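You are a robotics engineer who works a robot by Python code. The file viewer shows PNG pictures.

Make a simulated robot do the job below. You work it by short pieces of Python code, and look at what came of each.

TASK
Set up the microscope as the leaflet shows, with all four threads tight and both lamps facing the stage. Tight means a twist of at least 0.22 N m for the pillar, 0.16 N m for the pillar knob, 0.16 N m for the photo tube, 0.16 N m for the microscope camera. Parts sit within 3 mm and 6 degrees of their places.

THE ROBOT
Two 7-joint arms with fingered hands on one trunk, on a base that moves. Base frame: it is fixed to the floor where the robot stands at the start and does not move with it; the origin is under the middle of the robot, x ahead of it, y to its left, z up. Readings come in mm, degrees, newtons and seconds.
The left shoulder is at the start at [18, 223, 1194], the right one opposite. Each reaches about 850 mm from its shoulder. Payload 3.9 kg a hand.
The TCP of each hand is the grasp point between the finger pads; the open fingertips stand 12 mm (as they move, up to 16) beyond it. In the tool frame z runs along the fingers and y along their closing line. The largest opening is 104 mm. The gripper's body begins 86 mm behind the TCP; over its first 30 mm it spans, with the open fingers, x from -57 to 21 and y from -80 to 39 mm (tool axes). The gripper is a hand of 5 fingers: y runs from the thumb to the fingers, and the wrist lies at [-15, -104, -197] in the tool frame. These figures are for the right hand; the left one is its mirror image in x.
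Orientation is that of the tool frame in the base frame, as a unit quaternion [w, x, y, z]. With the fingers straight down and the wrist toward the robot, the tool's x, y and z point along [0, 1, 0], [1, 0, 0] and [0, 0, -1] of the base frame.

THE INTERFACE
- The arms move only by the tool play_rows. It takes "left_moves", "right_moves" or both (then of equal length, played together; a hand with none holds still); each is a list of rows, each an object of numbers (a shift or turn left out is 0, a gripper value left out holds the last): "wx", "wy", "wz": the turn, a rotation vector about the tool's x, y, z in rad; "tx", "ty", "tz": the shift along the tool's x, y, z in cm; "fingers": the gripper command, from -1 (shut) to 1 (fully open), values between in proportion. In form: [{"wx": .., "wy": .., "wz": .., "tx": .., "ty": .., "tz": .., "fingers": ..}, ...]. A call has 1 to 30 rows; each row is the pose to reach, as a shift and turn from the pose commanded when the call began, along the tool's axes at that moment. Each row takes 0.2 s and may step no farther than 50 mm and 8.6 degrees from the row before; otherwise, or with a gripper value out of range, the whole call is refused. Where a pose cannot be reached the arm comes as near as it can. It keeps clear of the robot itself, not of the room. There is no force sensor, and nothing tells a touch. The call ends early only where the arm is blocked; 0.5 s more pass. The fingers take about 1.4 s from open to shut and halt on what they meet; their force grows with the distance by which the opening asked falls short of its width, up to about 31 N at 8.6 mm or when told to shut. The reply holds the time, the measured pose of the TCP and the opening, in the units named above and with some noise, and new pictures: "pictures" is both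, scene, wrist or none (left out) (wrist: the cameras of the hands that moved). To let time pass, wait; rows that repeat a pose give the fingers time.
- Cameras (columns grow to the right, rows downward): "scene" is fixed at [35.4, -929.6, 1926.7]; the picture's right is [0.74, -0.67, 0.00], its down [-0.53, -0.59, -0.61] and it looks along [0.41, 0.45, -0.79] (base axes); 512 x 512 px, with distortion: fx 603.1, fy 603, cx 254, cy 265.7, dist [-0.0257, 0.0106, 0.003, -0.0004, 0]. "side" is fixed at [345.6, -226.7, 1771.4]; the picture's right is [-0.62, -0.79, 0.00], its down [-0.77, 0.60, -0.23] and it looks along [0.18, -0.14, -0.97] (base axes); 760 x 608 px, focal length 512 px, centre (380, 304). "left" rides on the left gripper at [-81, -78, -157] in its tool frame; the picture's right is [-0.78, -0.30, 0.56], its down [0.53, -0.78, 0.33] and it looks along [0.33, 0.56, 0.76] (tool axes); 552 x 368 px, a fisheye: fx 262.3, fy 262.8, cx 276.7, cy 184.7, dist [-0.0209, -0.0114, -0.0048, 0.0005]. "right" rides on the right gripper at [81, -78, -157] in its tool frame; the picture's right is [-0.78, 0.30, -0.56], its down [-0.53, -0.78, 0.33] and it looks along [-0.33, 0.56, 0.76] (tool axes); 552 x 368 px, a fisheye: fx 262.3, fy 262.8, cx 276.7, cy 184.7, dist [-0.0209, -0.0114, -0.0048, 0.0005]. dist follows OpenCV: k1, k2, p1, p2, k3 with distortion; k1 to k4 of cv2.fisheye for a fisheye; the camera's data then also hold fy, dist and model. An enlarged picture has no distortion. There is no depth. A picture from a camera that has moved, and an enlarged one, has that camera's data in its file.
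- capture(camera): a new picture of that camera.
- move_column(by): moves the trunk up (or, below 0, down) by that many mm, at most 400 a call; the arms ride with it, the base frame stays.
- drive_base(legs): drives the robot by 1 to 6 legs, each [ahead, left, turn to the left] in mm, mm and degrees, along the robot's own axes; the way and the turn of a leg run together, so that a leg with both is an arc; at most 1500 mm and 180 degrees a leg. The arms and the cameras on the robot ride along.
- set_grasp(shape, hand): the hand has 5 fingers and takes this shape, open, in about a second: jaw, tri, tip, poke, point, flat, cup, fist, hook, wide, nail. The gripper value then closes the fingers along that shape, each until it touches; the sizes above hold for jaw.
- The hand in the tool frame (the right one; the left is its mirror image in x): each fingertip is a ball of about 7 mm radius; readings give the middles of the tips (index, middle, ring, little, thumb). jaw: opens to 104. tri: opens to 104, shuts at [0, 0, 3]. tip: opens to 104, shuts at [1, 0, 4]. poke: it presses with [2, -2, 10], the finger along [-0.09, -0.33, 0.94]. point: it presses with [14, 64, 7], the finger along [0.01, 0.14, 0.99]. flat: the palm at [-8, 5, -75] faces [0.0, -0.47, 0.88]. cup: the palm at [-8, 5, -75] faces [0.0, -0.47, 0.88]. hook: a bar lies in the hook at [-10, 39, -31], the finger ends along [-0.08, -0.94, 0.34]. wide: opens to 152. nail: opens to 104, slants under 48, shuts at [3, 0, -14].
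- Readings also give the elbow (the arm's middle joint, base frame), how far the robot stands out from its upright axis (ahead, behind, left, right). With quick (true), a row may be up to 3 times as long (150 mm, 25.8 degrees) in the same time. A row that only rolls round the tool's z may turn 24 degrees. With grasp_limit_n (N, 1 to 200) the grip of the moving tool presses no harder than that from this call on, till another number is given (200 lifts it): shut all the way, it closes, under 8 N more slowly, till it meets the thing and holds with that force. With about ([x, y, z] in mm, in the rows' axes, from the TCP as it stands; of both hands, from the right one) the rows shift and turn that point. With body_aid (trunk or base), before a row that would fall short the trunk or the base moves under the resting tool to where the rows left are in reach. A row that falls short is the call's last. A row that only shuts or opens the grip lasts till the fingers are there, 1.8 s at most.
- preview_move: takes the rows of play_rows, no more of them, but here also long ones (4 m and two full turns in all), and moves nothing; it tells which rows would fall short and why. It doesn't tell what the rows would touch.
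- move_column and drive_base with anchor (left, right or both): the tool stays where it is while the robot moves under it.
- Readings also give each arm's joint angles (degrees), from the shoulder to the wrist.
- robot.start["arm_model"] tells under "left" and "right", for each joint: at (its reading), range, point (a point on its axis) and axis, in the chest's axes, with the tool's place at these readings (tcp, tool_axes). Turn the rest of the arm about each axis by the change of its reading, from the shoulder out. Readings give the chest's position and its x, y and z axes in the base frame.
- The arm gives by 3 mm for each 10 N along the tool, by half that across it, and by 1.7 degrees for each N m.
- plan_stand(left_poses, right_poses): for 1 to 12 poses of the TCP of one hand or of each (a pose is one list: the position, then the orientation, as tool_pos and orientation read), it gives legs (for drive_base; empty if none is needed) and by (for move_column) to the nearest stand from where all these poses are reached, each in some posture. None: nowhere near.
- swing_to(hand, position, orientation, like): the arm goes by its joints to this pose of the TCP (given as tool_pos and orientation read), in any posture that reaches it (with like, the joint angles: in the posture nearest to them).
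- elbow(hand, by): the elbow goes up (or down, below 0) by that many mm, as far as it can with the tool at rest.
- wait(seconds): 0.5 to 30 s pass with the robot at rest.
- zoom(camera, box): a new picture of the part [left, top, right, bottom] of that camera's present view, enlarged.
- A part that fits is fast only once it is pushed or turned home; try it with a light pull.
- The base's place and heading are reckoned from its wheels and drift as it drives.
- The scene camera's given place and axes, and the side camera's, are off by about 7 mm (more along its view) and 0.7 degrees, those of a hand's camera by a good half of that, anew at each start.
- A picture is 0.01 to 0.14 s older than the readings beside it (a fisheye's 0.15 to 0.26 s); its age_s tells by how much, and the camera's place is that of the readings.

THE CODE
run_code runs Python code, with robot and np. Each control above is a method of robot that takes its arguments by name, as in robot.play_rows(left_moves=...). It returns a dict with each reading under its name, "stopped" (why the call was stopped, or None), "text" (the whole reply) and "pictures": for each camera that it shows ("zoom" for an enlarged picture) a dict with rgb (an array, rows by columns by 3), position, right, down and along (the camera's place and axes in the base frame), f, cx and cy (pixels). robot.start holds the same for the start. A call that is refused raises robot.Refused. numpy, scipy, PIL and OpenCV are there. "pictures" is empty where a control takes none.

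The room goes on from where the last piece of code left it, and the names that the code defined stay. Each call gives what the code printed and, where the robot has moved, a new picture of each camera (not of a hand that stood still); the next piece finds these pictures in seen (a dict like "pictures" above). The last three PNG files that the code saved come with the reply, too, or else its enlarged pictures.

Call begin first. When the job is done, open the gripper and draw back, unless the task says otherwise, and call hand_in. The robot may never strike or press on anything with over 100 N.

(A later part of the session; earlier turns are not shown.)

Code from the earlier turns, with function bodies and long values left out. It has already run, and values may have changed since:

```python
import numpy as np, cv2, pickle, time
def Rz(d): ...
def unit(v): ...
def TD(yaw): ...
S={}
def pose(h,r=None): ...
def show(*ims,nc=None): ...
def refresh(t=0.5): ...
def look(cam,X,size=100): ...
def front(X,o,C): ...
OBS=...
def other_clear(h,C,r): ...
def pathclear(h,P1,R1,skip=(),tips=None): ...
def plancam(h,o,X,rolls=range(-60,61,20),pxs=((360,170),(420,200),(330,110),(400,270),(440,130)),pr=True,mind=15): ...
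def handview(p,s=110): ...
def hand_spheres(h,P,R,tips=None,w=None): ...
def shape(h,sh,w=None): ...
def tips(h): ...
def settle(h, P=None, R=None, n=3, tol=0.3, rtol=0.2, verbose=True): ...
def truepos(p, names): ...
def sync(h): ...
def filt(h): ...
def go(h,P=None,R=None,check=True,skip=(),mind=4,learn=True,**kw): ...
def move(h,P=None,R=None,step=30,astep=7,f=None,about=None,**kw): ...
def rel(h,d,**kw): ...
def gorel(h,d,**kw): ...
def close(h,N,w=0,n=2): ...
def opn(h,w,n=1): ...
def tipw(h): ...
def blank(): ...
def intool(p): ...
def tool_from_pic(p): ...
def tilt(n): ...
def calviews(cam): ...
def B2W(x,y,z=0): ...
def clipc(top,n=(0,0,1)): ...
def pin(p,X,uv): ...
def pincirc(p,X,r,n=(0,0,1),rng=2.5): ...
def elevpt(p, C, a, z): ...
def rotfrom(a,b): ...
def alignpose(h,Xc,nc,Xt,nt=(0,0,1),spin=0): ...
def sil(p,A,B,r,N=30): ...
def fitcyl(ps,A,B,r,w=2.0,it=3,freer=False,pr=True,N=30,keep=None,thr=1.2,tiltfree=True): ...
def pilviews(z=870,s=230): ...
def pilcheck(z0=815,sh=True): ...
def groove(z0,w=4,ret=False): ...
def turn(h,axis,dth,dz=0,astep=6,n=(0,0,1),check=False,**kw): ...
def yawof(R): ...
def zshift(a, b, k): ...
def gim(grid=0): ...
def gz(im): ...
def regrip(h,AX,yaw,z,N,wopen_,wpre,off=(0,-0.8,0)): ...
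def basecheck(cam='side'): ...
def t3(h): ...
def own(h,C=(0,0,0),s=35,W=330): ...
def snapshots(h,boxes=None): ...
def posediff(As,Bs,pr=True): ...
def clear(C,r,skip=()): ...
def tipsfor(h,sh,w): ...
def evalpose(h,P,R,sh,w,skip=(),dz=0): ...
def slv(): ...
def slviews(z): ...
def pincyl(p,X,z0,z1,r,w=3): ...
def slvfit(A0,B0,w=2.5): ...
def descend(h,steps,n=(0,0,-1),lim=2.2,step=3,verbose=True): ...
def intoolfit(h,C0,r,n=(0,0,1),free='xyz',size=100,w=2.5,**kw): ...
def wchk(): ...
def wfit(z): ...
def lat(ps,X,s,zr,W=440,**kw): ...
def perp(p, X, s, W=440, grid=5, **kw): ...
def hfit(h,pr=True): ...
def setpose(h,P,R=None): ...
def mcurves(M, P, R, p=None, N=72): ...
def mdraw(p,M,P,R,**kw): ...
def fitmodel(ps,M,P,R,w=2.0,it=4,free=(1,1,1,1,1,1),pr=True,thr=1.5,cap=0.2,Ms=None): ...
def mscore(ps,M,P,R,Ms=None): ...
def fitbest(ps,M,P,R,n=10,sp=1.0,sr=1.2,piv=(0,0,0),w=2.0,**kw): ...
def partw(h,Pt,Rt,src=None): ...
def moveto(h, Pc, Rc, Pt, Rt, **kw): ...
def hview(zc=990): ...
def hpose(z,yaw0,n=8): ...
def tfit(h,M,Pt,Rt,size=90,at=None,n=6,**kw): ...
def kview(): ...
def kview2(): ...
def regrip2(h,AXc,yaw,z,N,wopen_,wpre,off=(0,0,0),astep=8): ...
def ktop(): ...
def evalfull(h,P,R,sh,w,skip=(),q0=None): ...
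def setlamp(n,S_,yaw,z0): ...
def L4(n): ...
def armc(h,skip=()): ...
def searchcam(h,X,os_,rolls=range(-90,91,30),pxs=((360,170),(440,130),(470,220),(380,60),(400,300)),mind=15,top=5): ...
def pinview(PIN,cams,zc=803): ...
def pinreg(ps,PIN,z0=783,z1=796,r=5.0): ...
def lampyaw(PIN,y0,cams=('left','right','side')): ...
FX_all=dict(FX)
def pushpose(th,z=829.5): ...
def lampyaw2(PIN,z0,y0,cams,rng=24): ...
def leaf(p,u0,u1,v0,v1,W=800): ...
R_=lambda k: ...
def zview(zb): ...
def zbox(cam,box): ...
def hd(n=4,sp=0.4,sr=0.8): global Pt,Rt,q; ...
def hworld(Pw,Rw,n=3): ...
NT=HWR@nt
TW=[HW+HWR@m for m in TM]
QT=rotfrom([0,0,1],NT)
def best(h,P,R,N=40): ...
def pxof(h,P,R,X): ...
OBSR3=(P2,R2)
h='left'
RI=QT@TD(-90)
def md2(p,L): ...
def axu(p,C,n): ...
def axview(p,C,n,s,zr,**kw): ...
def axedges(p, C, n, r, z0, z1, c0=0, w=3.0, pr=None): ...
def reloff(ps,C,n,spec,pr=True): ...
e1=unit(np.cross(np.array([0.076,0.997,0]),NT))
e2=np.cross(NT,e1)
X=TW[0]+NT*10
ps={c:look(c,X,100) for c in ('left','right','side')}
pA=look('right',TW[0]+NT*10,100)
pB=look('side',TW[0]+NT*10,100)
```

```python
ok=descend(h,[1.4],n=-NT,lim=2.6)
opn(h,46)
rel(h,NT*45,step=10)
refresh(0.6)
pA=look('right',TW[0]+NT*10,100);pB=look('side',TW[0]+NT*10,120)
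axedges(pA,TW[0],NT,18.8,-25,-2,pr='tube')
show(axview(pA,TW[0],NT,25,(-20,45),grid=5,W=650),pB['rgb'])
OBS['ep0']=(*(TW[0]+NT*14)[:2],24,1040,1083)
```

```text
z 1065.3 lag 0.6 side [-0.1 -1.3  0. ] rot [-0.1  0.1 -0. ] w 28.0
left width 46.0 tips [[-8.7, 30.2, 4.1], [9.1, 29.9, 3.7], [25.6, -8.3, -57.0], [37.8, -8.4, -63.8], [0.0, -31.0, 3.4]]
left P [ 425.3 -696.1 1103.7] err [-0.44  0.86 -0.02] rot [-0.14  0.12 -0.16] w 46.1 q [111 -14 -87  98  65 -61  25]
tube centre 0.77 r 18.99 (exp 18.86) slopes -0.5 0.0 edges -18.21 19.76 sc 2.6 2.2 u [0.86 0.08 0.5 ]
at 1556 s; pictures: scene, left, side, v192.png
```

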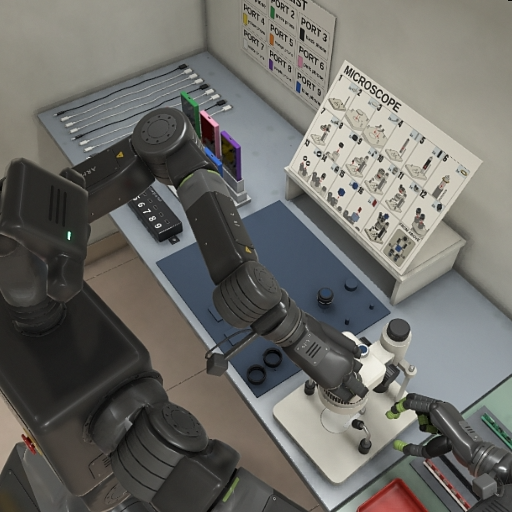

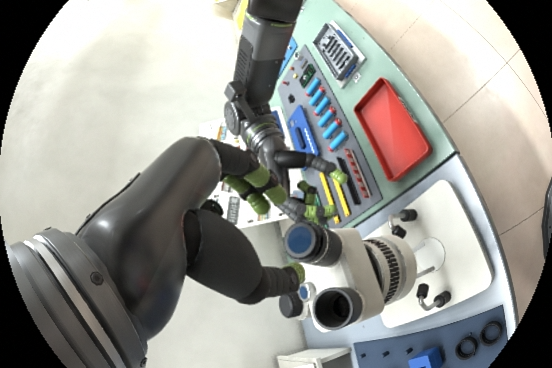

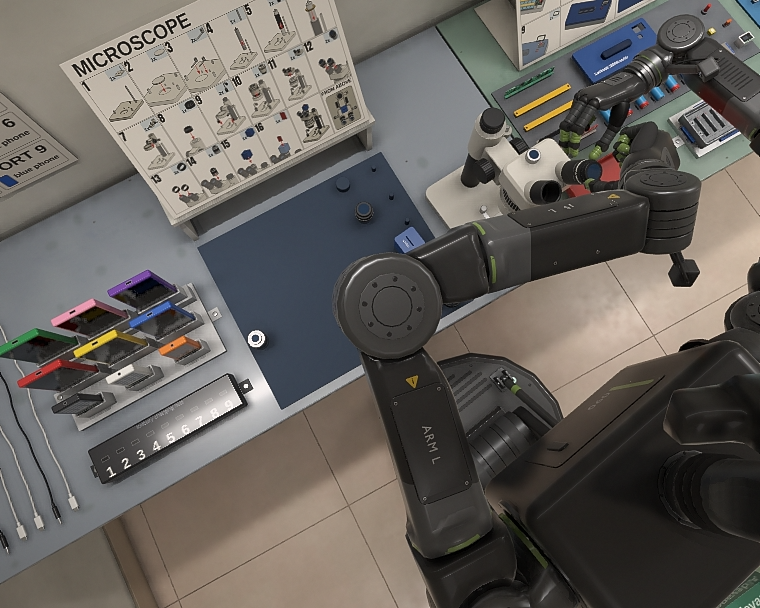

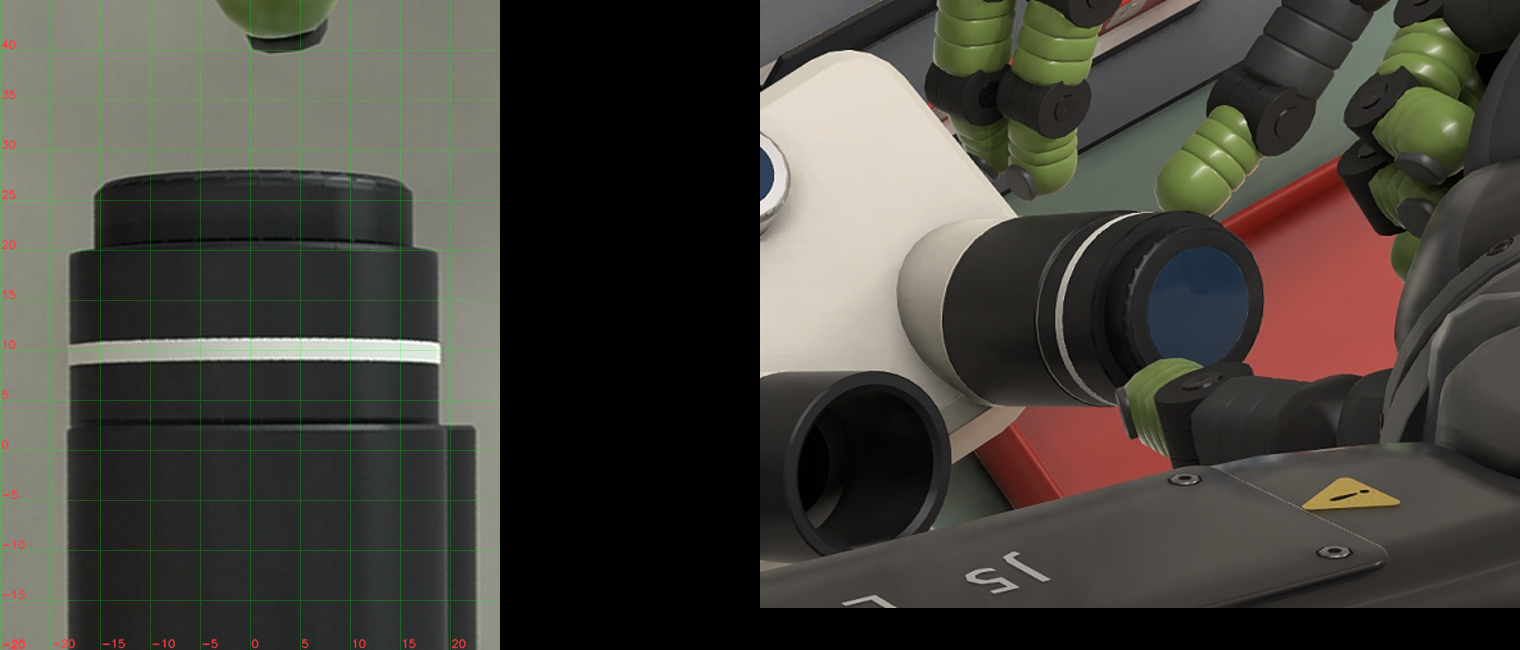

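```python
def cylclear(C,r,O,n,ro,z0,z1):
    d=C-O;z=d@n;rad=np.linalg.norm(d-z[:,None]*n,axis=1);dh=rad-ro;dv=np.maximum(z-z1,z0-z)
    return np.where((dh>0)&(dv>0),np.hypot(dh,dv),np.maximum(dh,dv))-r
for sp in (-140,-130,-120,-90,-60,-50,-45):
    R=QT@TD(sp);o=[]
    for w in (30,44):
        C,r=hand_spheres('left',TW[1]+NT*14,R,tipsfor('left','tri',w))
        o.append(round(min(cylclear(C,r,TW[0],NT,19,-30,18).min(),cylclear(C,r,TW[0],NT,16,0,24.5).min()),1))
    print(sp,o)
h='left'
go(h,TW[0]+NT*110+[10,60,10],RI,step=18)
go(h,(560,-480,1130),TD(-75),step=25)
E2=np.array(FX_all['eye2'])
go(h,(680,-450,960),TD(-60),step=25)
go(h,(E2[0],E2[1],850),TD(-60),step=18)
opn(h,52)
pl=look('left',E2-[0,0,20],100);psn=look('scene',E2-[0,0,20],100)
ME=[('c',(0,0,46.2),11.45,(0,0,1),'face'),('c',(0,0,46.2),15.1,(0,0,1),'top'),('s',(0,0,23),(0,0,39),18.45),('c',(0,0,22),18.45,(0,0,1),'front'),('c',(0,0,30.6),18.6,(0,0,1),'front'),('c',(0,0,28.5),18.6,(0,0,1),'front')]
Pe,Re=fitbest([pl],ME,np.array([E2[0],E2[1],764.2]),np.eye(3),free=(1,1,0,0,0,0))
show(mdraw(pl,ME,Pe,Re),mdraw(psn,ME,Pe,Re))
```

```text
-140 [np.float64(10.4), np.float64(8.8)]
-130 [np.float64(6.5), np.float64(3.2)]
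-120 [np.float64(2.9), np.float64(-0.9)]
-90 [np.float64(1.9), np.float64(-1.8)]
-60 [np.float64(6.2), np.float64(2.8)]
-50 [np.float64(10.1), np.float64(8.3)]
-45 [np.float64(12.4), np.float64(11.4)]
left P [ 409.6 -635.4 1158. ] err [ 0.17 -0.82 -0.97] rot [-0.17  0.02 -0.05] w 46.1 q [126  -3 -88 109  78 -55  28]
left P [ 559.9 -480.1 1129.1] err [-0.1 -0.1 -0.9] rot [-0.14  0.21 -0.07] w 46.1 q [107  21 -87  93 107 -61  -3]
left P [ 680.8 -449.6  960.7] err [0.8 0.4 0.7] rot [-0.22 -0.06 -0.09] w 46.1 q [ 92  18 -96  75  95 -47  -5]
left P [ 700.2 -454.3  849.3] err [ 0.32  0.46 -0.7 ] rot [-0.22 -0.06 -0.09] w 46.1 q [ 80  13 -98  61  94 -39 -15]
left width 50.8 tips [[-8.6, 32.8, 3.8], [7.6, 33.3, 3.9], [24.4, -6.5, -55.0], [36.1, -8.9, -62.4], [-0.1, -34.2, 3.4]]
scores [901, 900, 899, 899, 899, 899]
model [ 699.32 -454.53  764.2 ] tilt [0. 0.] yaw 0.00 med 0.09 N 302 in 266
at 1565 s; pictures: scene, left, side, v193.png
```

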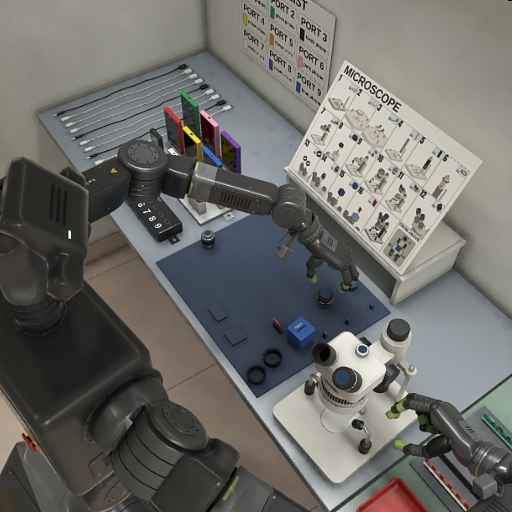

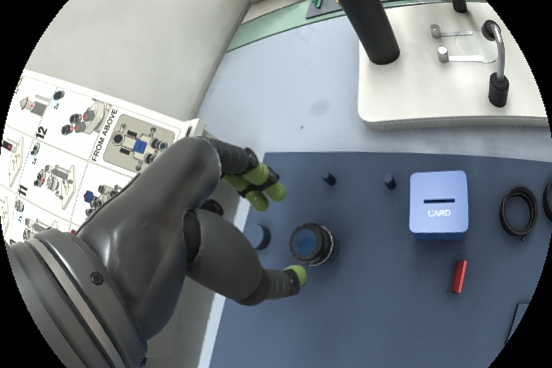

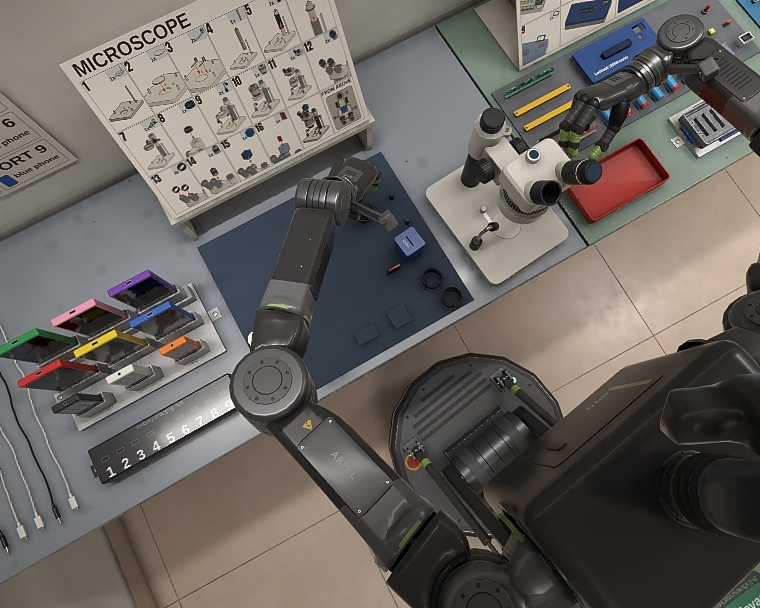

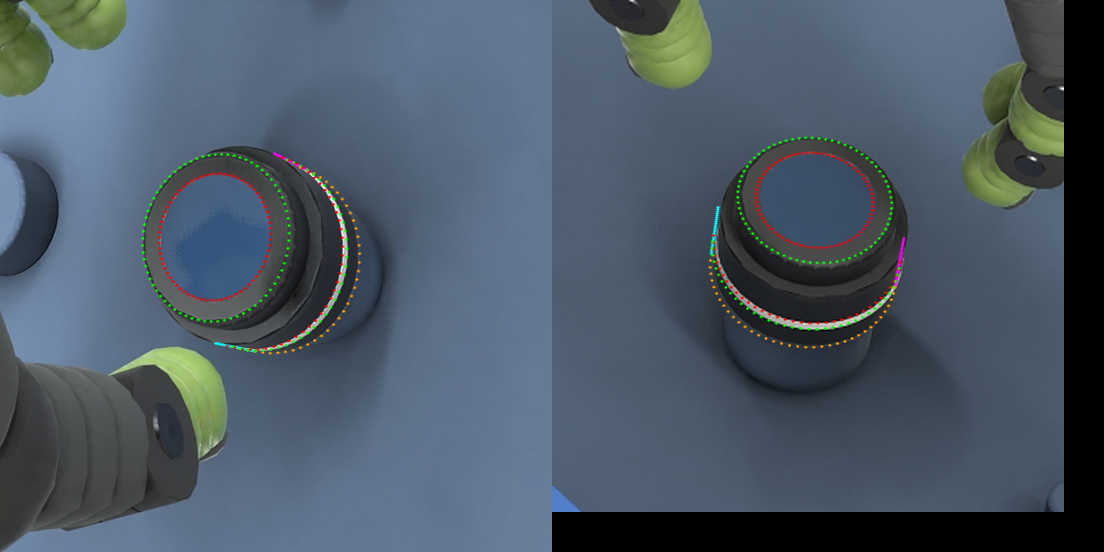

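```python
go(h,(Pe[0],Pe[1],825),TD(-60),skip=('eye2',),step=12)
opn(h,48)
go(h,(Pe[0],Pe[1],799.3),TD(-60),skip=('eye2',),step=8)
P,R=pose(h);Pt0=R.T@(Pe-P);Rt0=R.T
Pt,Rt,q=tfit(h,ME,np.array([0,0,35.]),Rt0,size=90,at=(0,0,30),free=(1,1,0,0,0,0))
assert np.hypot(Pt[0],Pt[1])<1.6
opn(h,42);close(h,12)
rel(h,(0,0,12),step=6);rel(h,(0,0,70),step=14);OBS.pop('eye2')
refresh(0.6);tips(h)
Pt2,Rt2,q2=tfit(h,ME,Pt,Rt,size=90,at=(0,0,30),free=(1,1,0,1,1,0))
show(mdraw(q,ME,Pt,Rt),mdraw(q2,ME,Pt2,Rt2))
```

```text
left P [ 700.2 -455.2  825.5] err [ 0.88 -0.67  0.5 ] rot [-0.22 -0.06 -0.09] w 50.7 q [ 78  11 -99  59  96 -37 -17]
left width 48.0 tips [[-8.5, 29.9, 4.1], [9.1, 31.0, 3.3], [24.4, -6.5, -55.0], [35.7, -8.3, -62.0], [0.4, -30.3, 1.9]]
left P [ 700.1 -453.7  799.5] err [0.78 0.83 0.2 ] rot [ 0.41  0.23 -0.09] w 48.6 q [ 75  10 -98  55  96 -36 -21]
scores [932, 931, 931, 931, 931, 466]
model [-1.26  0.59 35.  ] tilt [-0.01  0.47] yaw 29.91 med 0.11 N 293 in 253
left width 42.7 tips [[-8.9, 27.8, 4.4], [8.9, 28.0, 4.1], [24.4, -6.5, -55.0], [35.7, -8.3, -62.0], [-0.3, -29.2, 3.2]]
left width 29.7 tips [[-9.0, 21.3, 4.3], [9.4, 20.4, 3.7], [25.2, -6.5, -62.5], [35.8, -6.8, -67.5], [-0.3, -23.3, 2.8]]
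left P [ 698.5 -453.2  813.5] err [-0.82  1.33  2.2 ] rot [ 0.19  0.17 -0.09] w 28.7 q [ 76  11 -98  57  95 -37 -19]
left P [ 697.9 -453.4  881.2] err [-1.42  1.13 -0.1 ] rot [ 0.38  0.34 -0.09] w 28.1 q [ 84  14 -98  65  95 -42 -12]
left width 28.8 tips [[-9.0, 21.3, 4.3], [9.6, 18.8, 3.0], [24.8, -2.7, -66.4], [37.2, -5.1, -70.4], [-0.3, -23.3, 2.8]]
scores [891, 728, 728, 728, 727, 606]
model [-1.17 -1.11 35.  ] tilt [ 1.26 -0.38] yaw 29.84 med 0.10 N 279 in 230
at 1574 s; pictures: scene, left, side, v194.png
```

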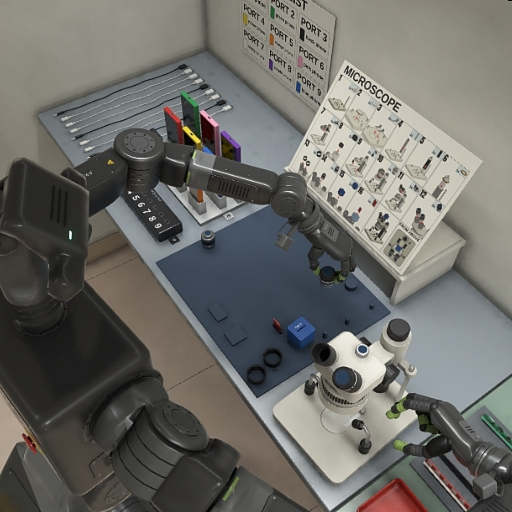

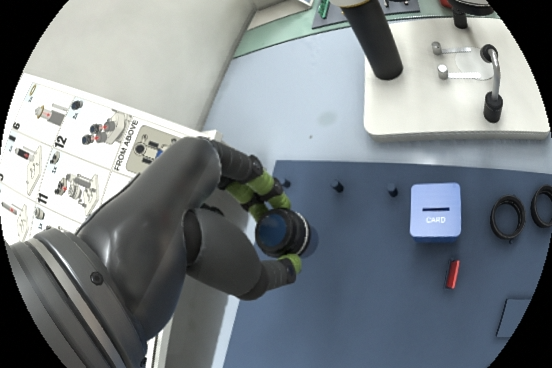

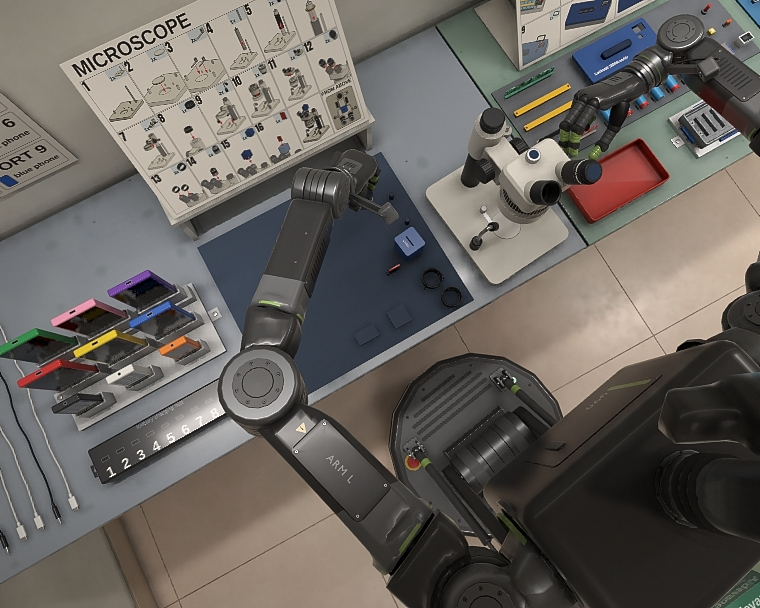

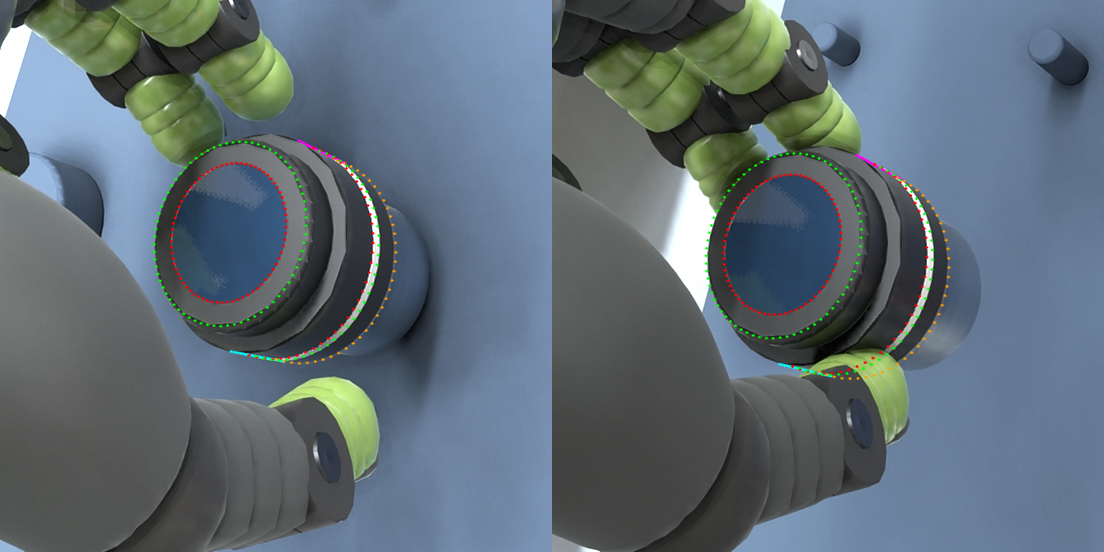

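```python
Pt,Rt=Pt2,Rt2
R2=OBSR3[1];P2=OBSR3[0]+np.array([32,-8,18])
print(evalfull('right',P2,R2,'tri',36,q0=S['r']['right_joint angles']))
go('right',P2,R2,mind=15);OBSR4=(P2,R2)
h='left'
go(h,(560,-480,1130),TD(-60),step=18)
RI=QT@TD(-55)
go(h,TW[1]+NT*(35+70)+[10,40,10],RI,step=18)
go(h,TW[1]+NT*30-RI@np.array([Pt[0],Pt[1],35]),RI,step=12)
armc(h)
refresh(0.8)
X=TW[1]+NT*25
ps={c:look(c,X,130) for c in ('left','right','side','scene')}
for c,p in ps.items():print(c,axu(p,TW[1],NT).round(2))
show(*[axview(p,TW[1],NT,30,(-35,85) if c=='right' else (-60,110),grid=5,W=800 if c=='right' else 1100) for c,p in ps.items()],nc=4)
```

```text
([(42.9, 'head'), (48.3, 'fknobR')], 15, [51, 62, -50, 55, 145, -100, -58], (172.6, 'ep0'))
right P [ 529.6 -800.8  968.8] err [0.05 0.19 1.17] rot [-0.15  0.34  0.04] w 35.8 q [ 51  63 -50  56 145 -99 -57]
left P [ 560.2 -481.1 1128.7] err [ 0.2 -1.1 -1.3] rot [ 0.16  0.28 -0.09] w 29.2 q [112  22 -91  98  98 -59  20]
left P [ 416.4 -593.2 1154.3] err [-0.24 -0.26 -0.52] rot [ 0.4  -0.03  0.18] w 29.2 q [131  -2 -91 122  60 -72  78]
left P [ 430.1 -633.5 1109.7] err [ 2.07  1.09 -1.33] rot [ 0.03 -0.31  0.01] w 28.6 q [121 -10 -93 115  51 -76  77]
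arm clear [(212.6, 'tube1'), (219.5, 'ep0')]
left [-0.13 -0.99 -0.03]
right [0.86 0.17 0.49]
side [-0.7   0.57 -0.43]
scene [0.85 0.21 0.48]
at 1584 s; pictures: scene, right, left, side, v195.png
```

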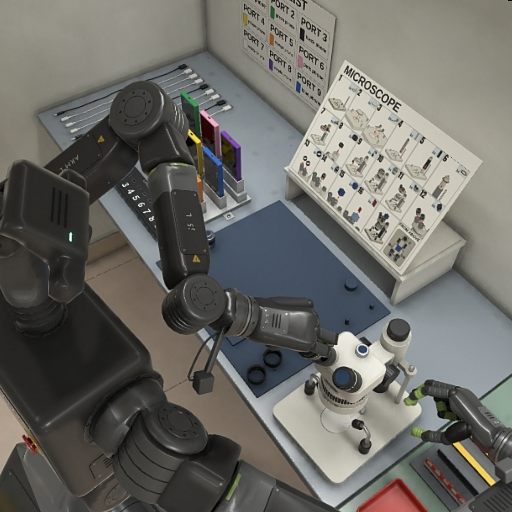

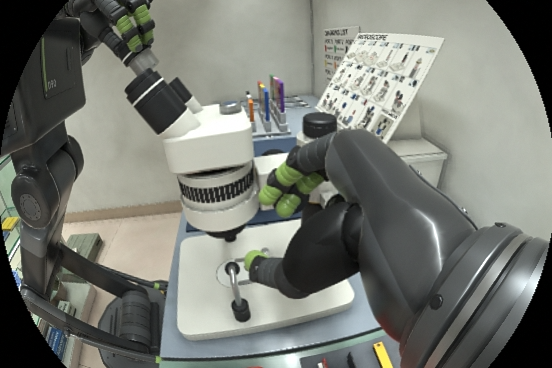

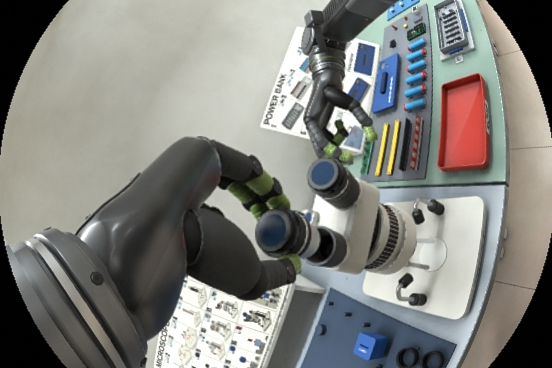

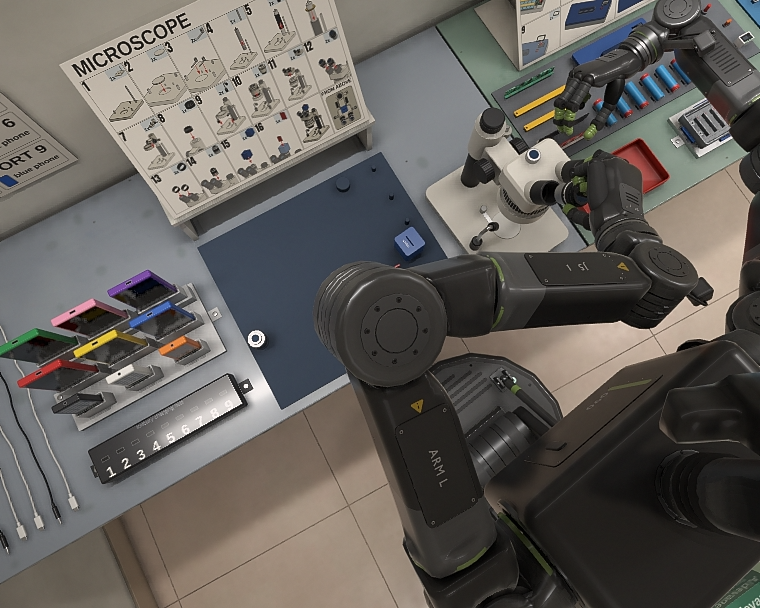

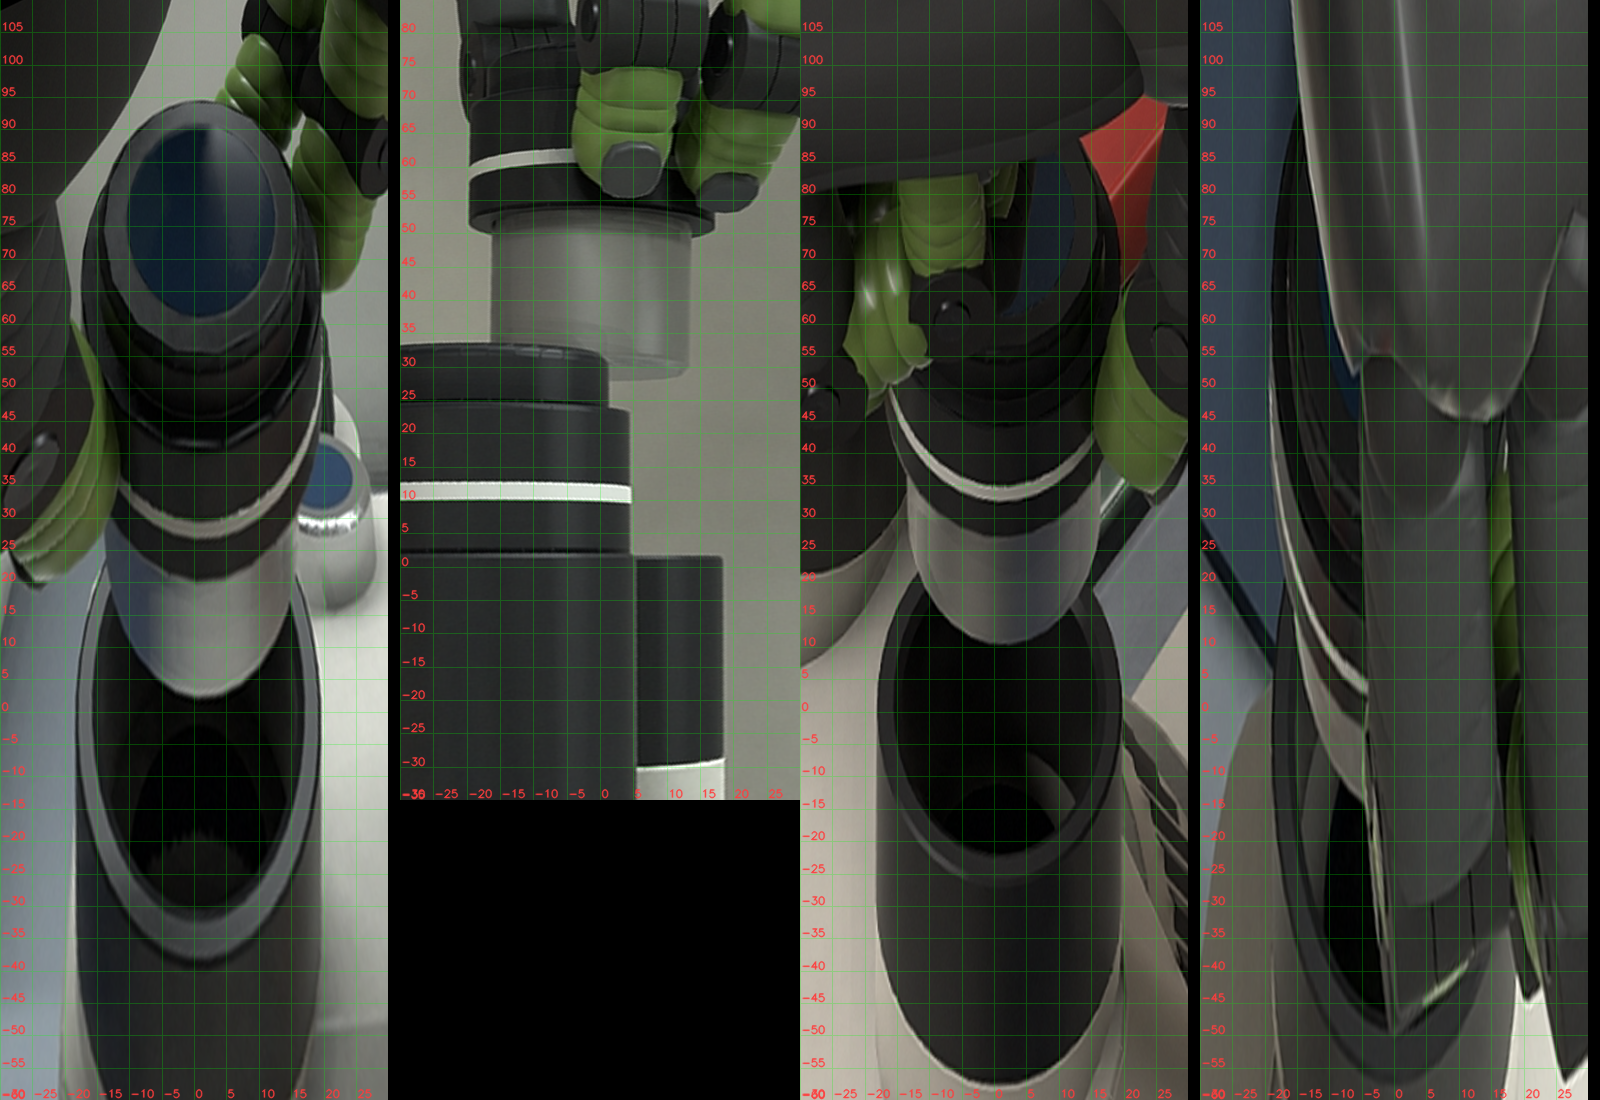

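```python
rel(h,0.7*e1+0.28*e2-24*NT,step=6)
refresh(0.8)
X=TW[1]+NT*10
ps={c:look(c,X,100) for c in ('left','right','side')}
for c,p in ps.items():axedges(p,TW[1],NT,18.8,-25,-2,pr=c+' tube')
axedges(ps['right'],TW[1],NT,14.83,8,24,pr='barrel R');axedges(ps['left'],TW[1],NT,18.4,30,42,pr='collar L');axedges(ps['side'],TW[1],NT,14.83,8,13,pr='barrel S',w=2)
show(*[axview(p,TW[1],NT,25,(-20,45) if c=='right' else (-40,60),grid=5,W=650 if c=='right' else 1000) for c,p in ps.items()],nc=3)
```

```text
left P [ 441.3 -636.4 1089.5] err [ 0.64 -1.19 -1.12] rot [ 0.01 -0.18 -0.04] w 28.6 q [112 -10 -92 114  44 -80  72]
left tube centre -1.58 r 19.11 (exp 19.08) slopes 0.0 0.5 edges -20.68 17.53 sc 2.4 2.8 u [-0.13 -0.99 -0.03]
right tube centre 1.07 r 17.41 (exp 18.83) slopes -2.5 0.0 edges -16.33 18.48 sc 1.0 2.4 u [0.86 0.17 0.49]
side tube centre 0.67 r 18.79 (exp 18.82) slopes 0.5 -0.5 edges -18.12 19.47 sc 2.4 1.9 u [-0.7   0.57 -0.43]
barrel R centre -2.20 r 15.65 (exp 14.85) slopes -5.0 1.0 edges -17.85 13.45 sc 1.0 1.7 u [0.86 0.17 0.49]
collar L centre 0.97 r 19.09 (exp 18.66) slopes -3.0 -2.5 edges -18.11 20.06 sc 2.5 2.2 u [-0.13 -0.99 -0.03]
barrel S centre 0.48 r 14.96 (exp 14.84) slopes 0.0 0.0 edges -14.49 15.44 sc 2.6 2.7 u [-0.7   0.57 -0.43]
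at 1586 s; pictures: scene, left, side, v196.png
```

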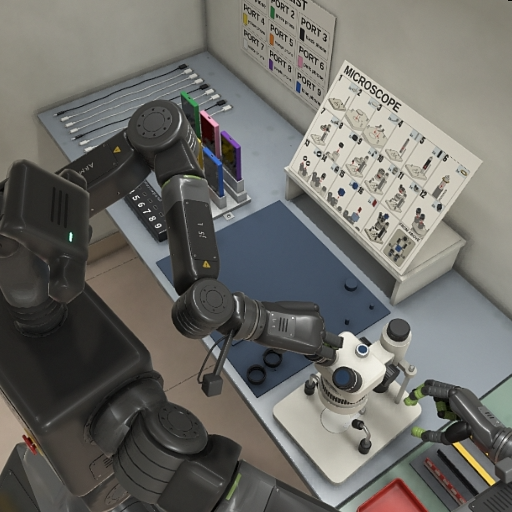

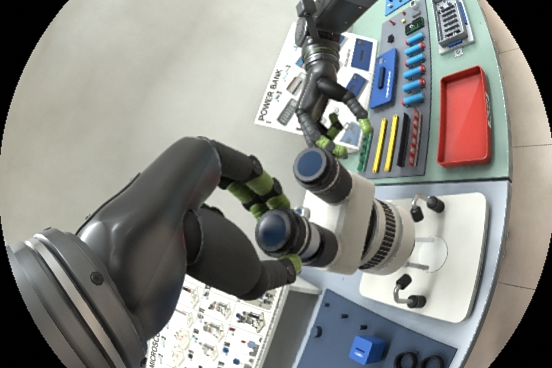

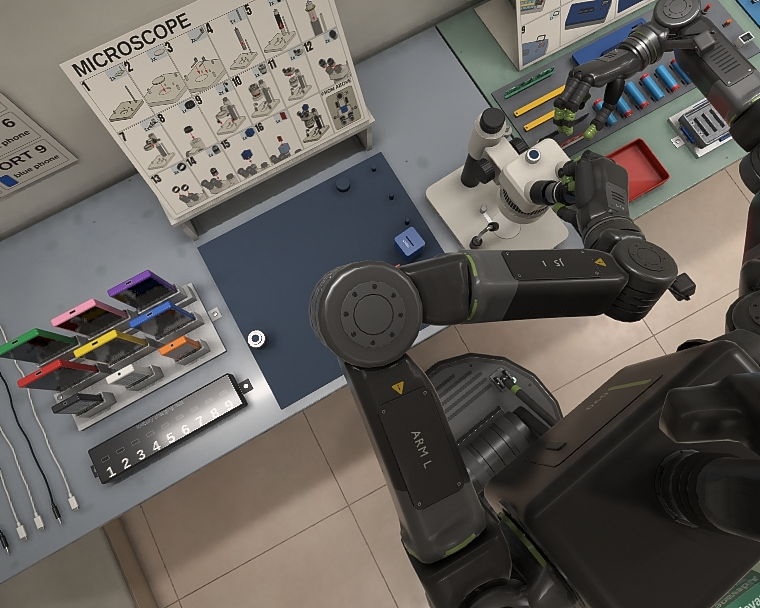

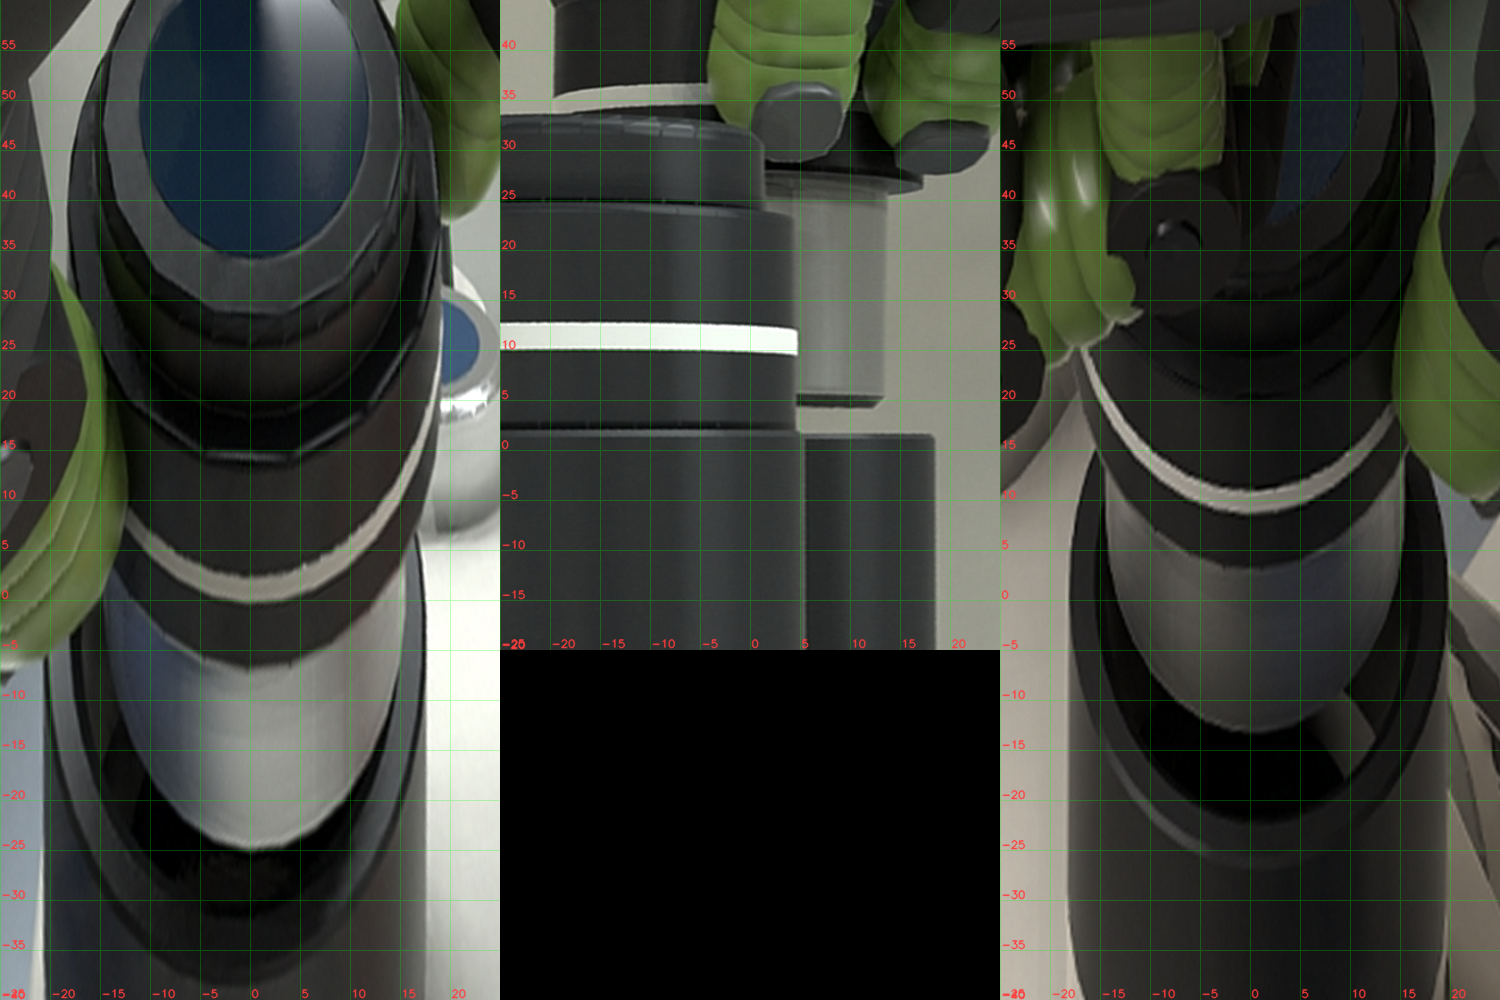

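```python
rel(h,0.65*e1+1.85*e2,step=3)
refresh(0.8)
def meas1():
    ps={c:look(c,TW[1]+NT*10,100) for c in ('left','right','side')}
    for c,p in ps.items():axedges(p,TW[1],NT,18.8,-25,-2,pr=c+' tube')
    axedges(ps['right'],TW[1],NT,14.83,6,14,pr='barrel R');axedges(ps['left'],TW[1],NT,18.4,30,42,pr='collar L',w=1.5,c0=0.4);axedges(ps['side'],TW[1],NT,14.83,8,13,pr='barrel S',w=2)
    show(*[axview(p,TW[1],NT,25,(-20,45) if c=='right' else (-40,60),grid=5,W=650 if c=='right' else 1000) for c,p in ps.items()],nc=3);return ps
ps=meas1()
```

```text
left P [ 441.3 -635.4 1091.2] err [-0.06 -1.99  0.25] rot [ 0.11 -0.27  0.14] w 28.6 q [112 -10 -92 114  44 -80  72]
left tube centre 0.02 r 19.21 (exp 19.08) slopes 0.0 0.0 edges -19.18 19.23 sc 2.6 2.7 u [-0.13 -0.99 -0.04]
right tube centre 0.65 r 17.83 (exp 18.83) slopes 0.0 0.0 edges -17.18 18.48 sc 0.9 2.4 u [0.86 0.17 0.49]
side tube centre 0.67 r 18.79 (exp 18.82) slopes 0.5 -0.5 edges -18.12 19.47 sc 2.4 1.9 u [-0.7   0.57 -0.43]
barrel R centre 0.97 r 13.67 (exp 14.85) slopes -5.0 0.5 edges -12.70 14.65 sc 1.0 1.7 u [0.86 0.17 0.49]
collar L centre 1.18 r 19.39 (exp 18.66) slopes -5.0 -4.5 edges -18.21 20.56 sc 2.4 2.2 u [-0.13 -0.99 -0.04]
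barrel S centre 0.40 r 15.14 (exp 14.84) slopes -5.0 1.0 edges -14.74 15.54 sc 2.2 2.5 u [-0.7   0.57 -0.43]
at 1588 s; pictures: scene, side, v197.png
```

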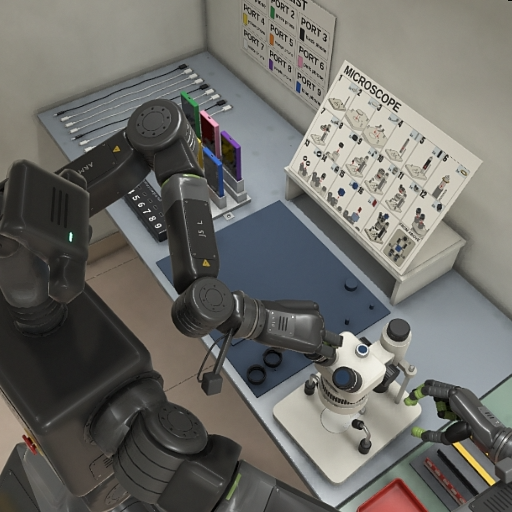

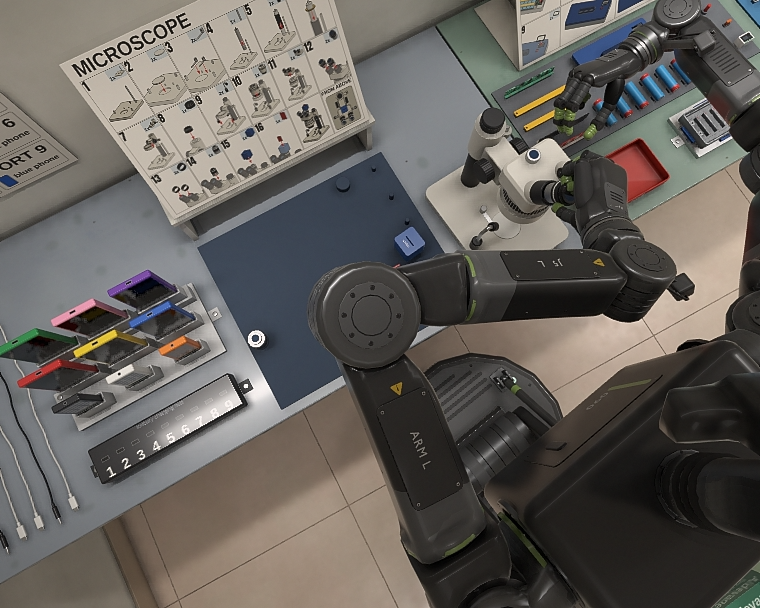

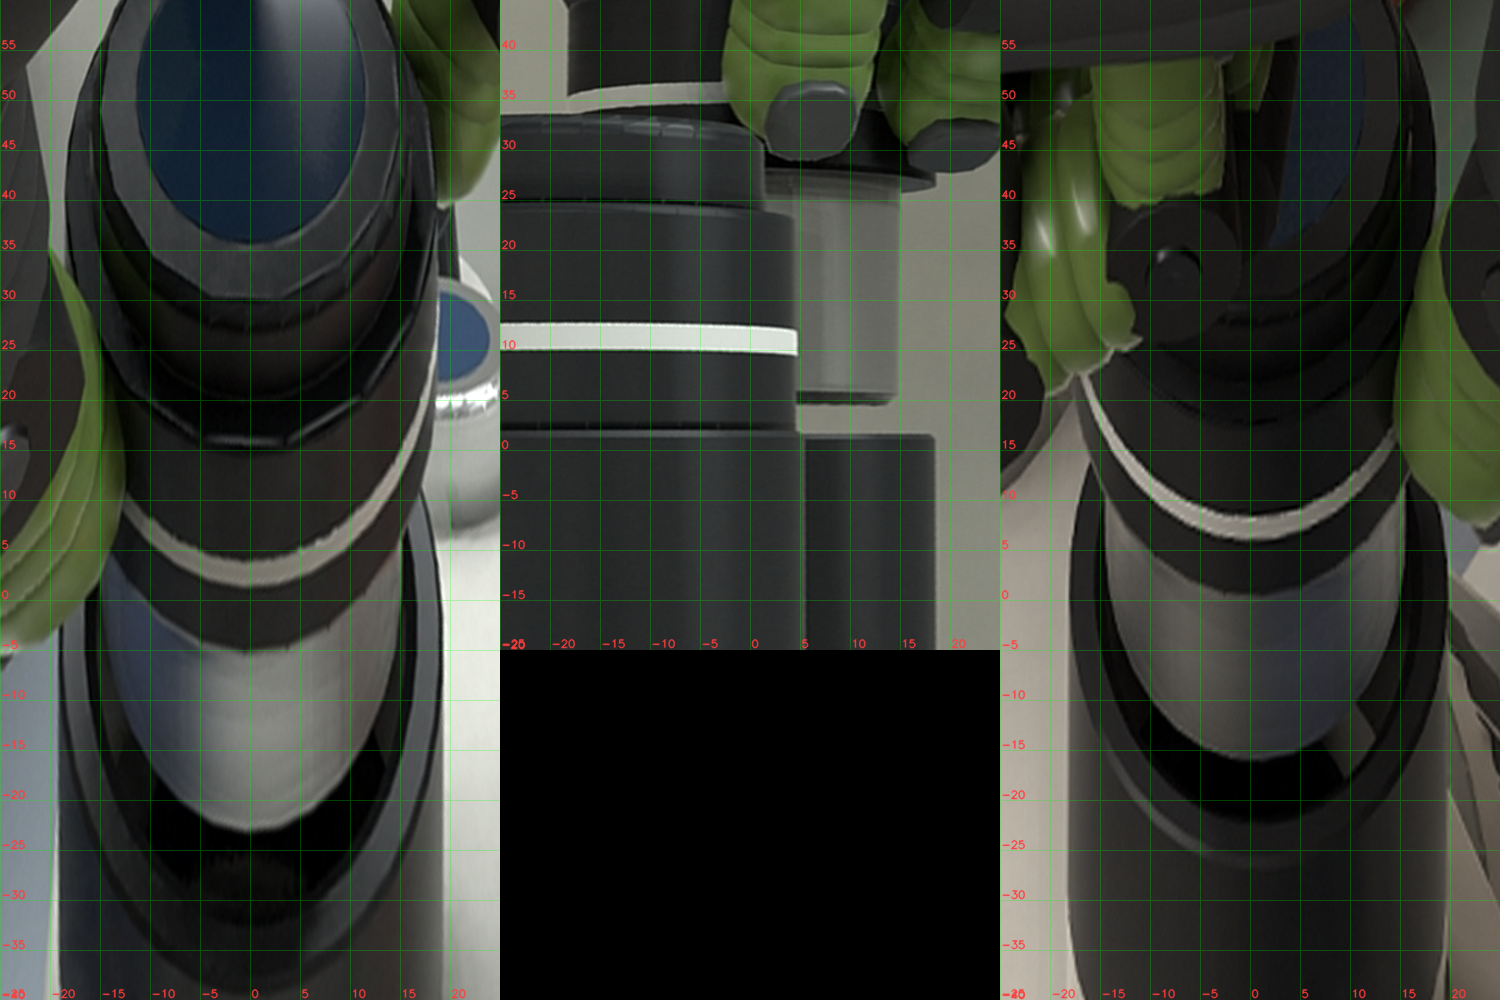

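```python
rel(h,-0.2*e1,step=3,verbose=False)
ok=descend(h,[3,3,3,4],n=-NT,lim=2.6)
refresh(0.6);tips(h)
ps=meas1()
```

```text
z 1088.2 lag -0.3 side [ 0.2 -1.7  0.2] rot [ 0.1 -0.3  0.1] w 28.6
z 1085.6 lag -0.1 side [-0.  -0.7  0. ] rot [ 0.1 -0.3  0.1] w 28.6
z 1082.0 lag -0.6 side [-1.  -0.6 -0.5] rot [ 0.1 -0.3  0.1] w 28.6
z 1078.6 lag -0.6 side [-0.8 -0.2 -0.5] rot [ 0.  -0.3  0.1] w 28.6
left width 28.6 tips [[-9.0, 21.3, 4.3], [9.2, 18.9, 3.9], [24.8, -2.7, -66.4], [37.2, -5.1, -70.4], [-0.3, -23.3, 2.8]]
left tube centre -0.83 r 18.95 (exp 19.08) slopes 1.5 0.0 edges -19.78 18.13 sc 1.8 2.8 u [-0.14 -0.99 -0.04]
right tube centre 0.95 r 17.63 (exp 18.83) slopes -3.0 0.0 edges -16.68 18.58 sc 1.0 2.5 u [0.86 0.17 0.49]
side tube centre 0.80 r 18.82 (exp 18.82) slopes 1.0 -0.5 edges -18.02 19.62 sc 2.4 1.9 u [-0.7   0.57 -0.43]
barrel R centre 0.25 r 13.80 (exp 14.85) slopes -5.0 0.0 edges -13.55 14.05 sc 1.0 1.8 u [0.86 0.17 0.49]
collar L centre 0.72 r 17.64 (exp 18.66) slopes 0.0 -3.5 edges -16.91 18.36 sc 1.9 1.7 u [-0.14 -0.99 -0.04]
barrel S centre 1.03 r 15.01 (exp 14.84) slopes 5.0 5.0 edges -13.99 16.04 sc 1.5 2.2 u [-0.7   0.57 -0.43]
at 1592 s; pictures: scene, left, side, v198.png
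```

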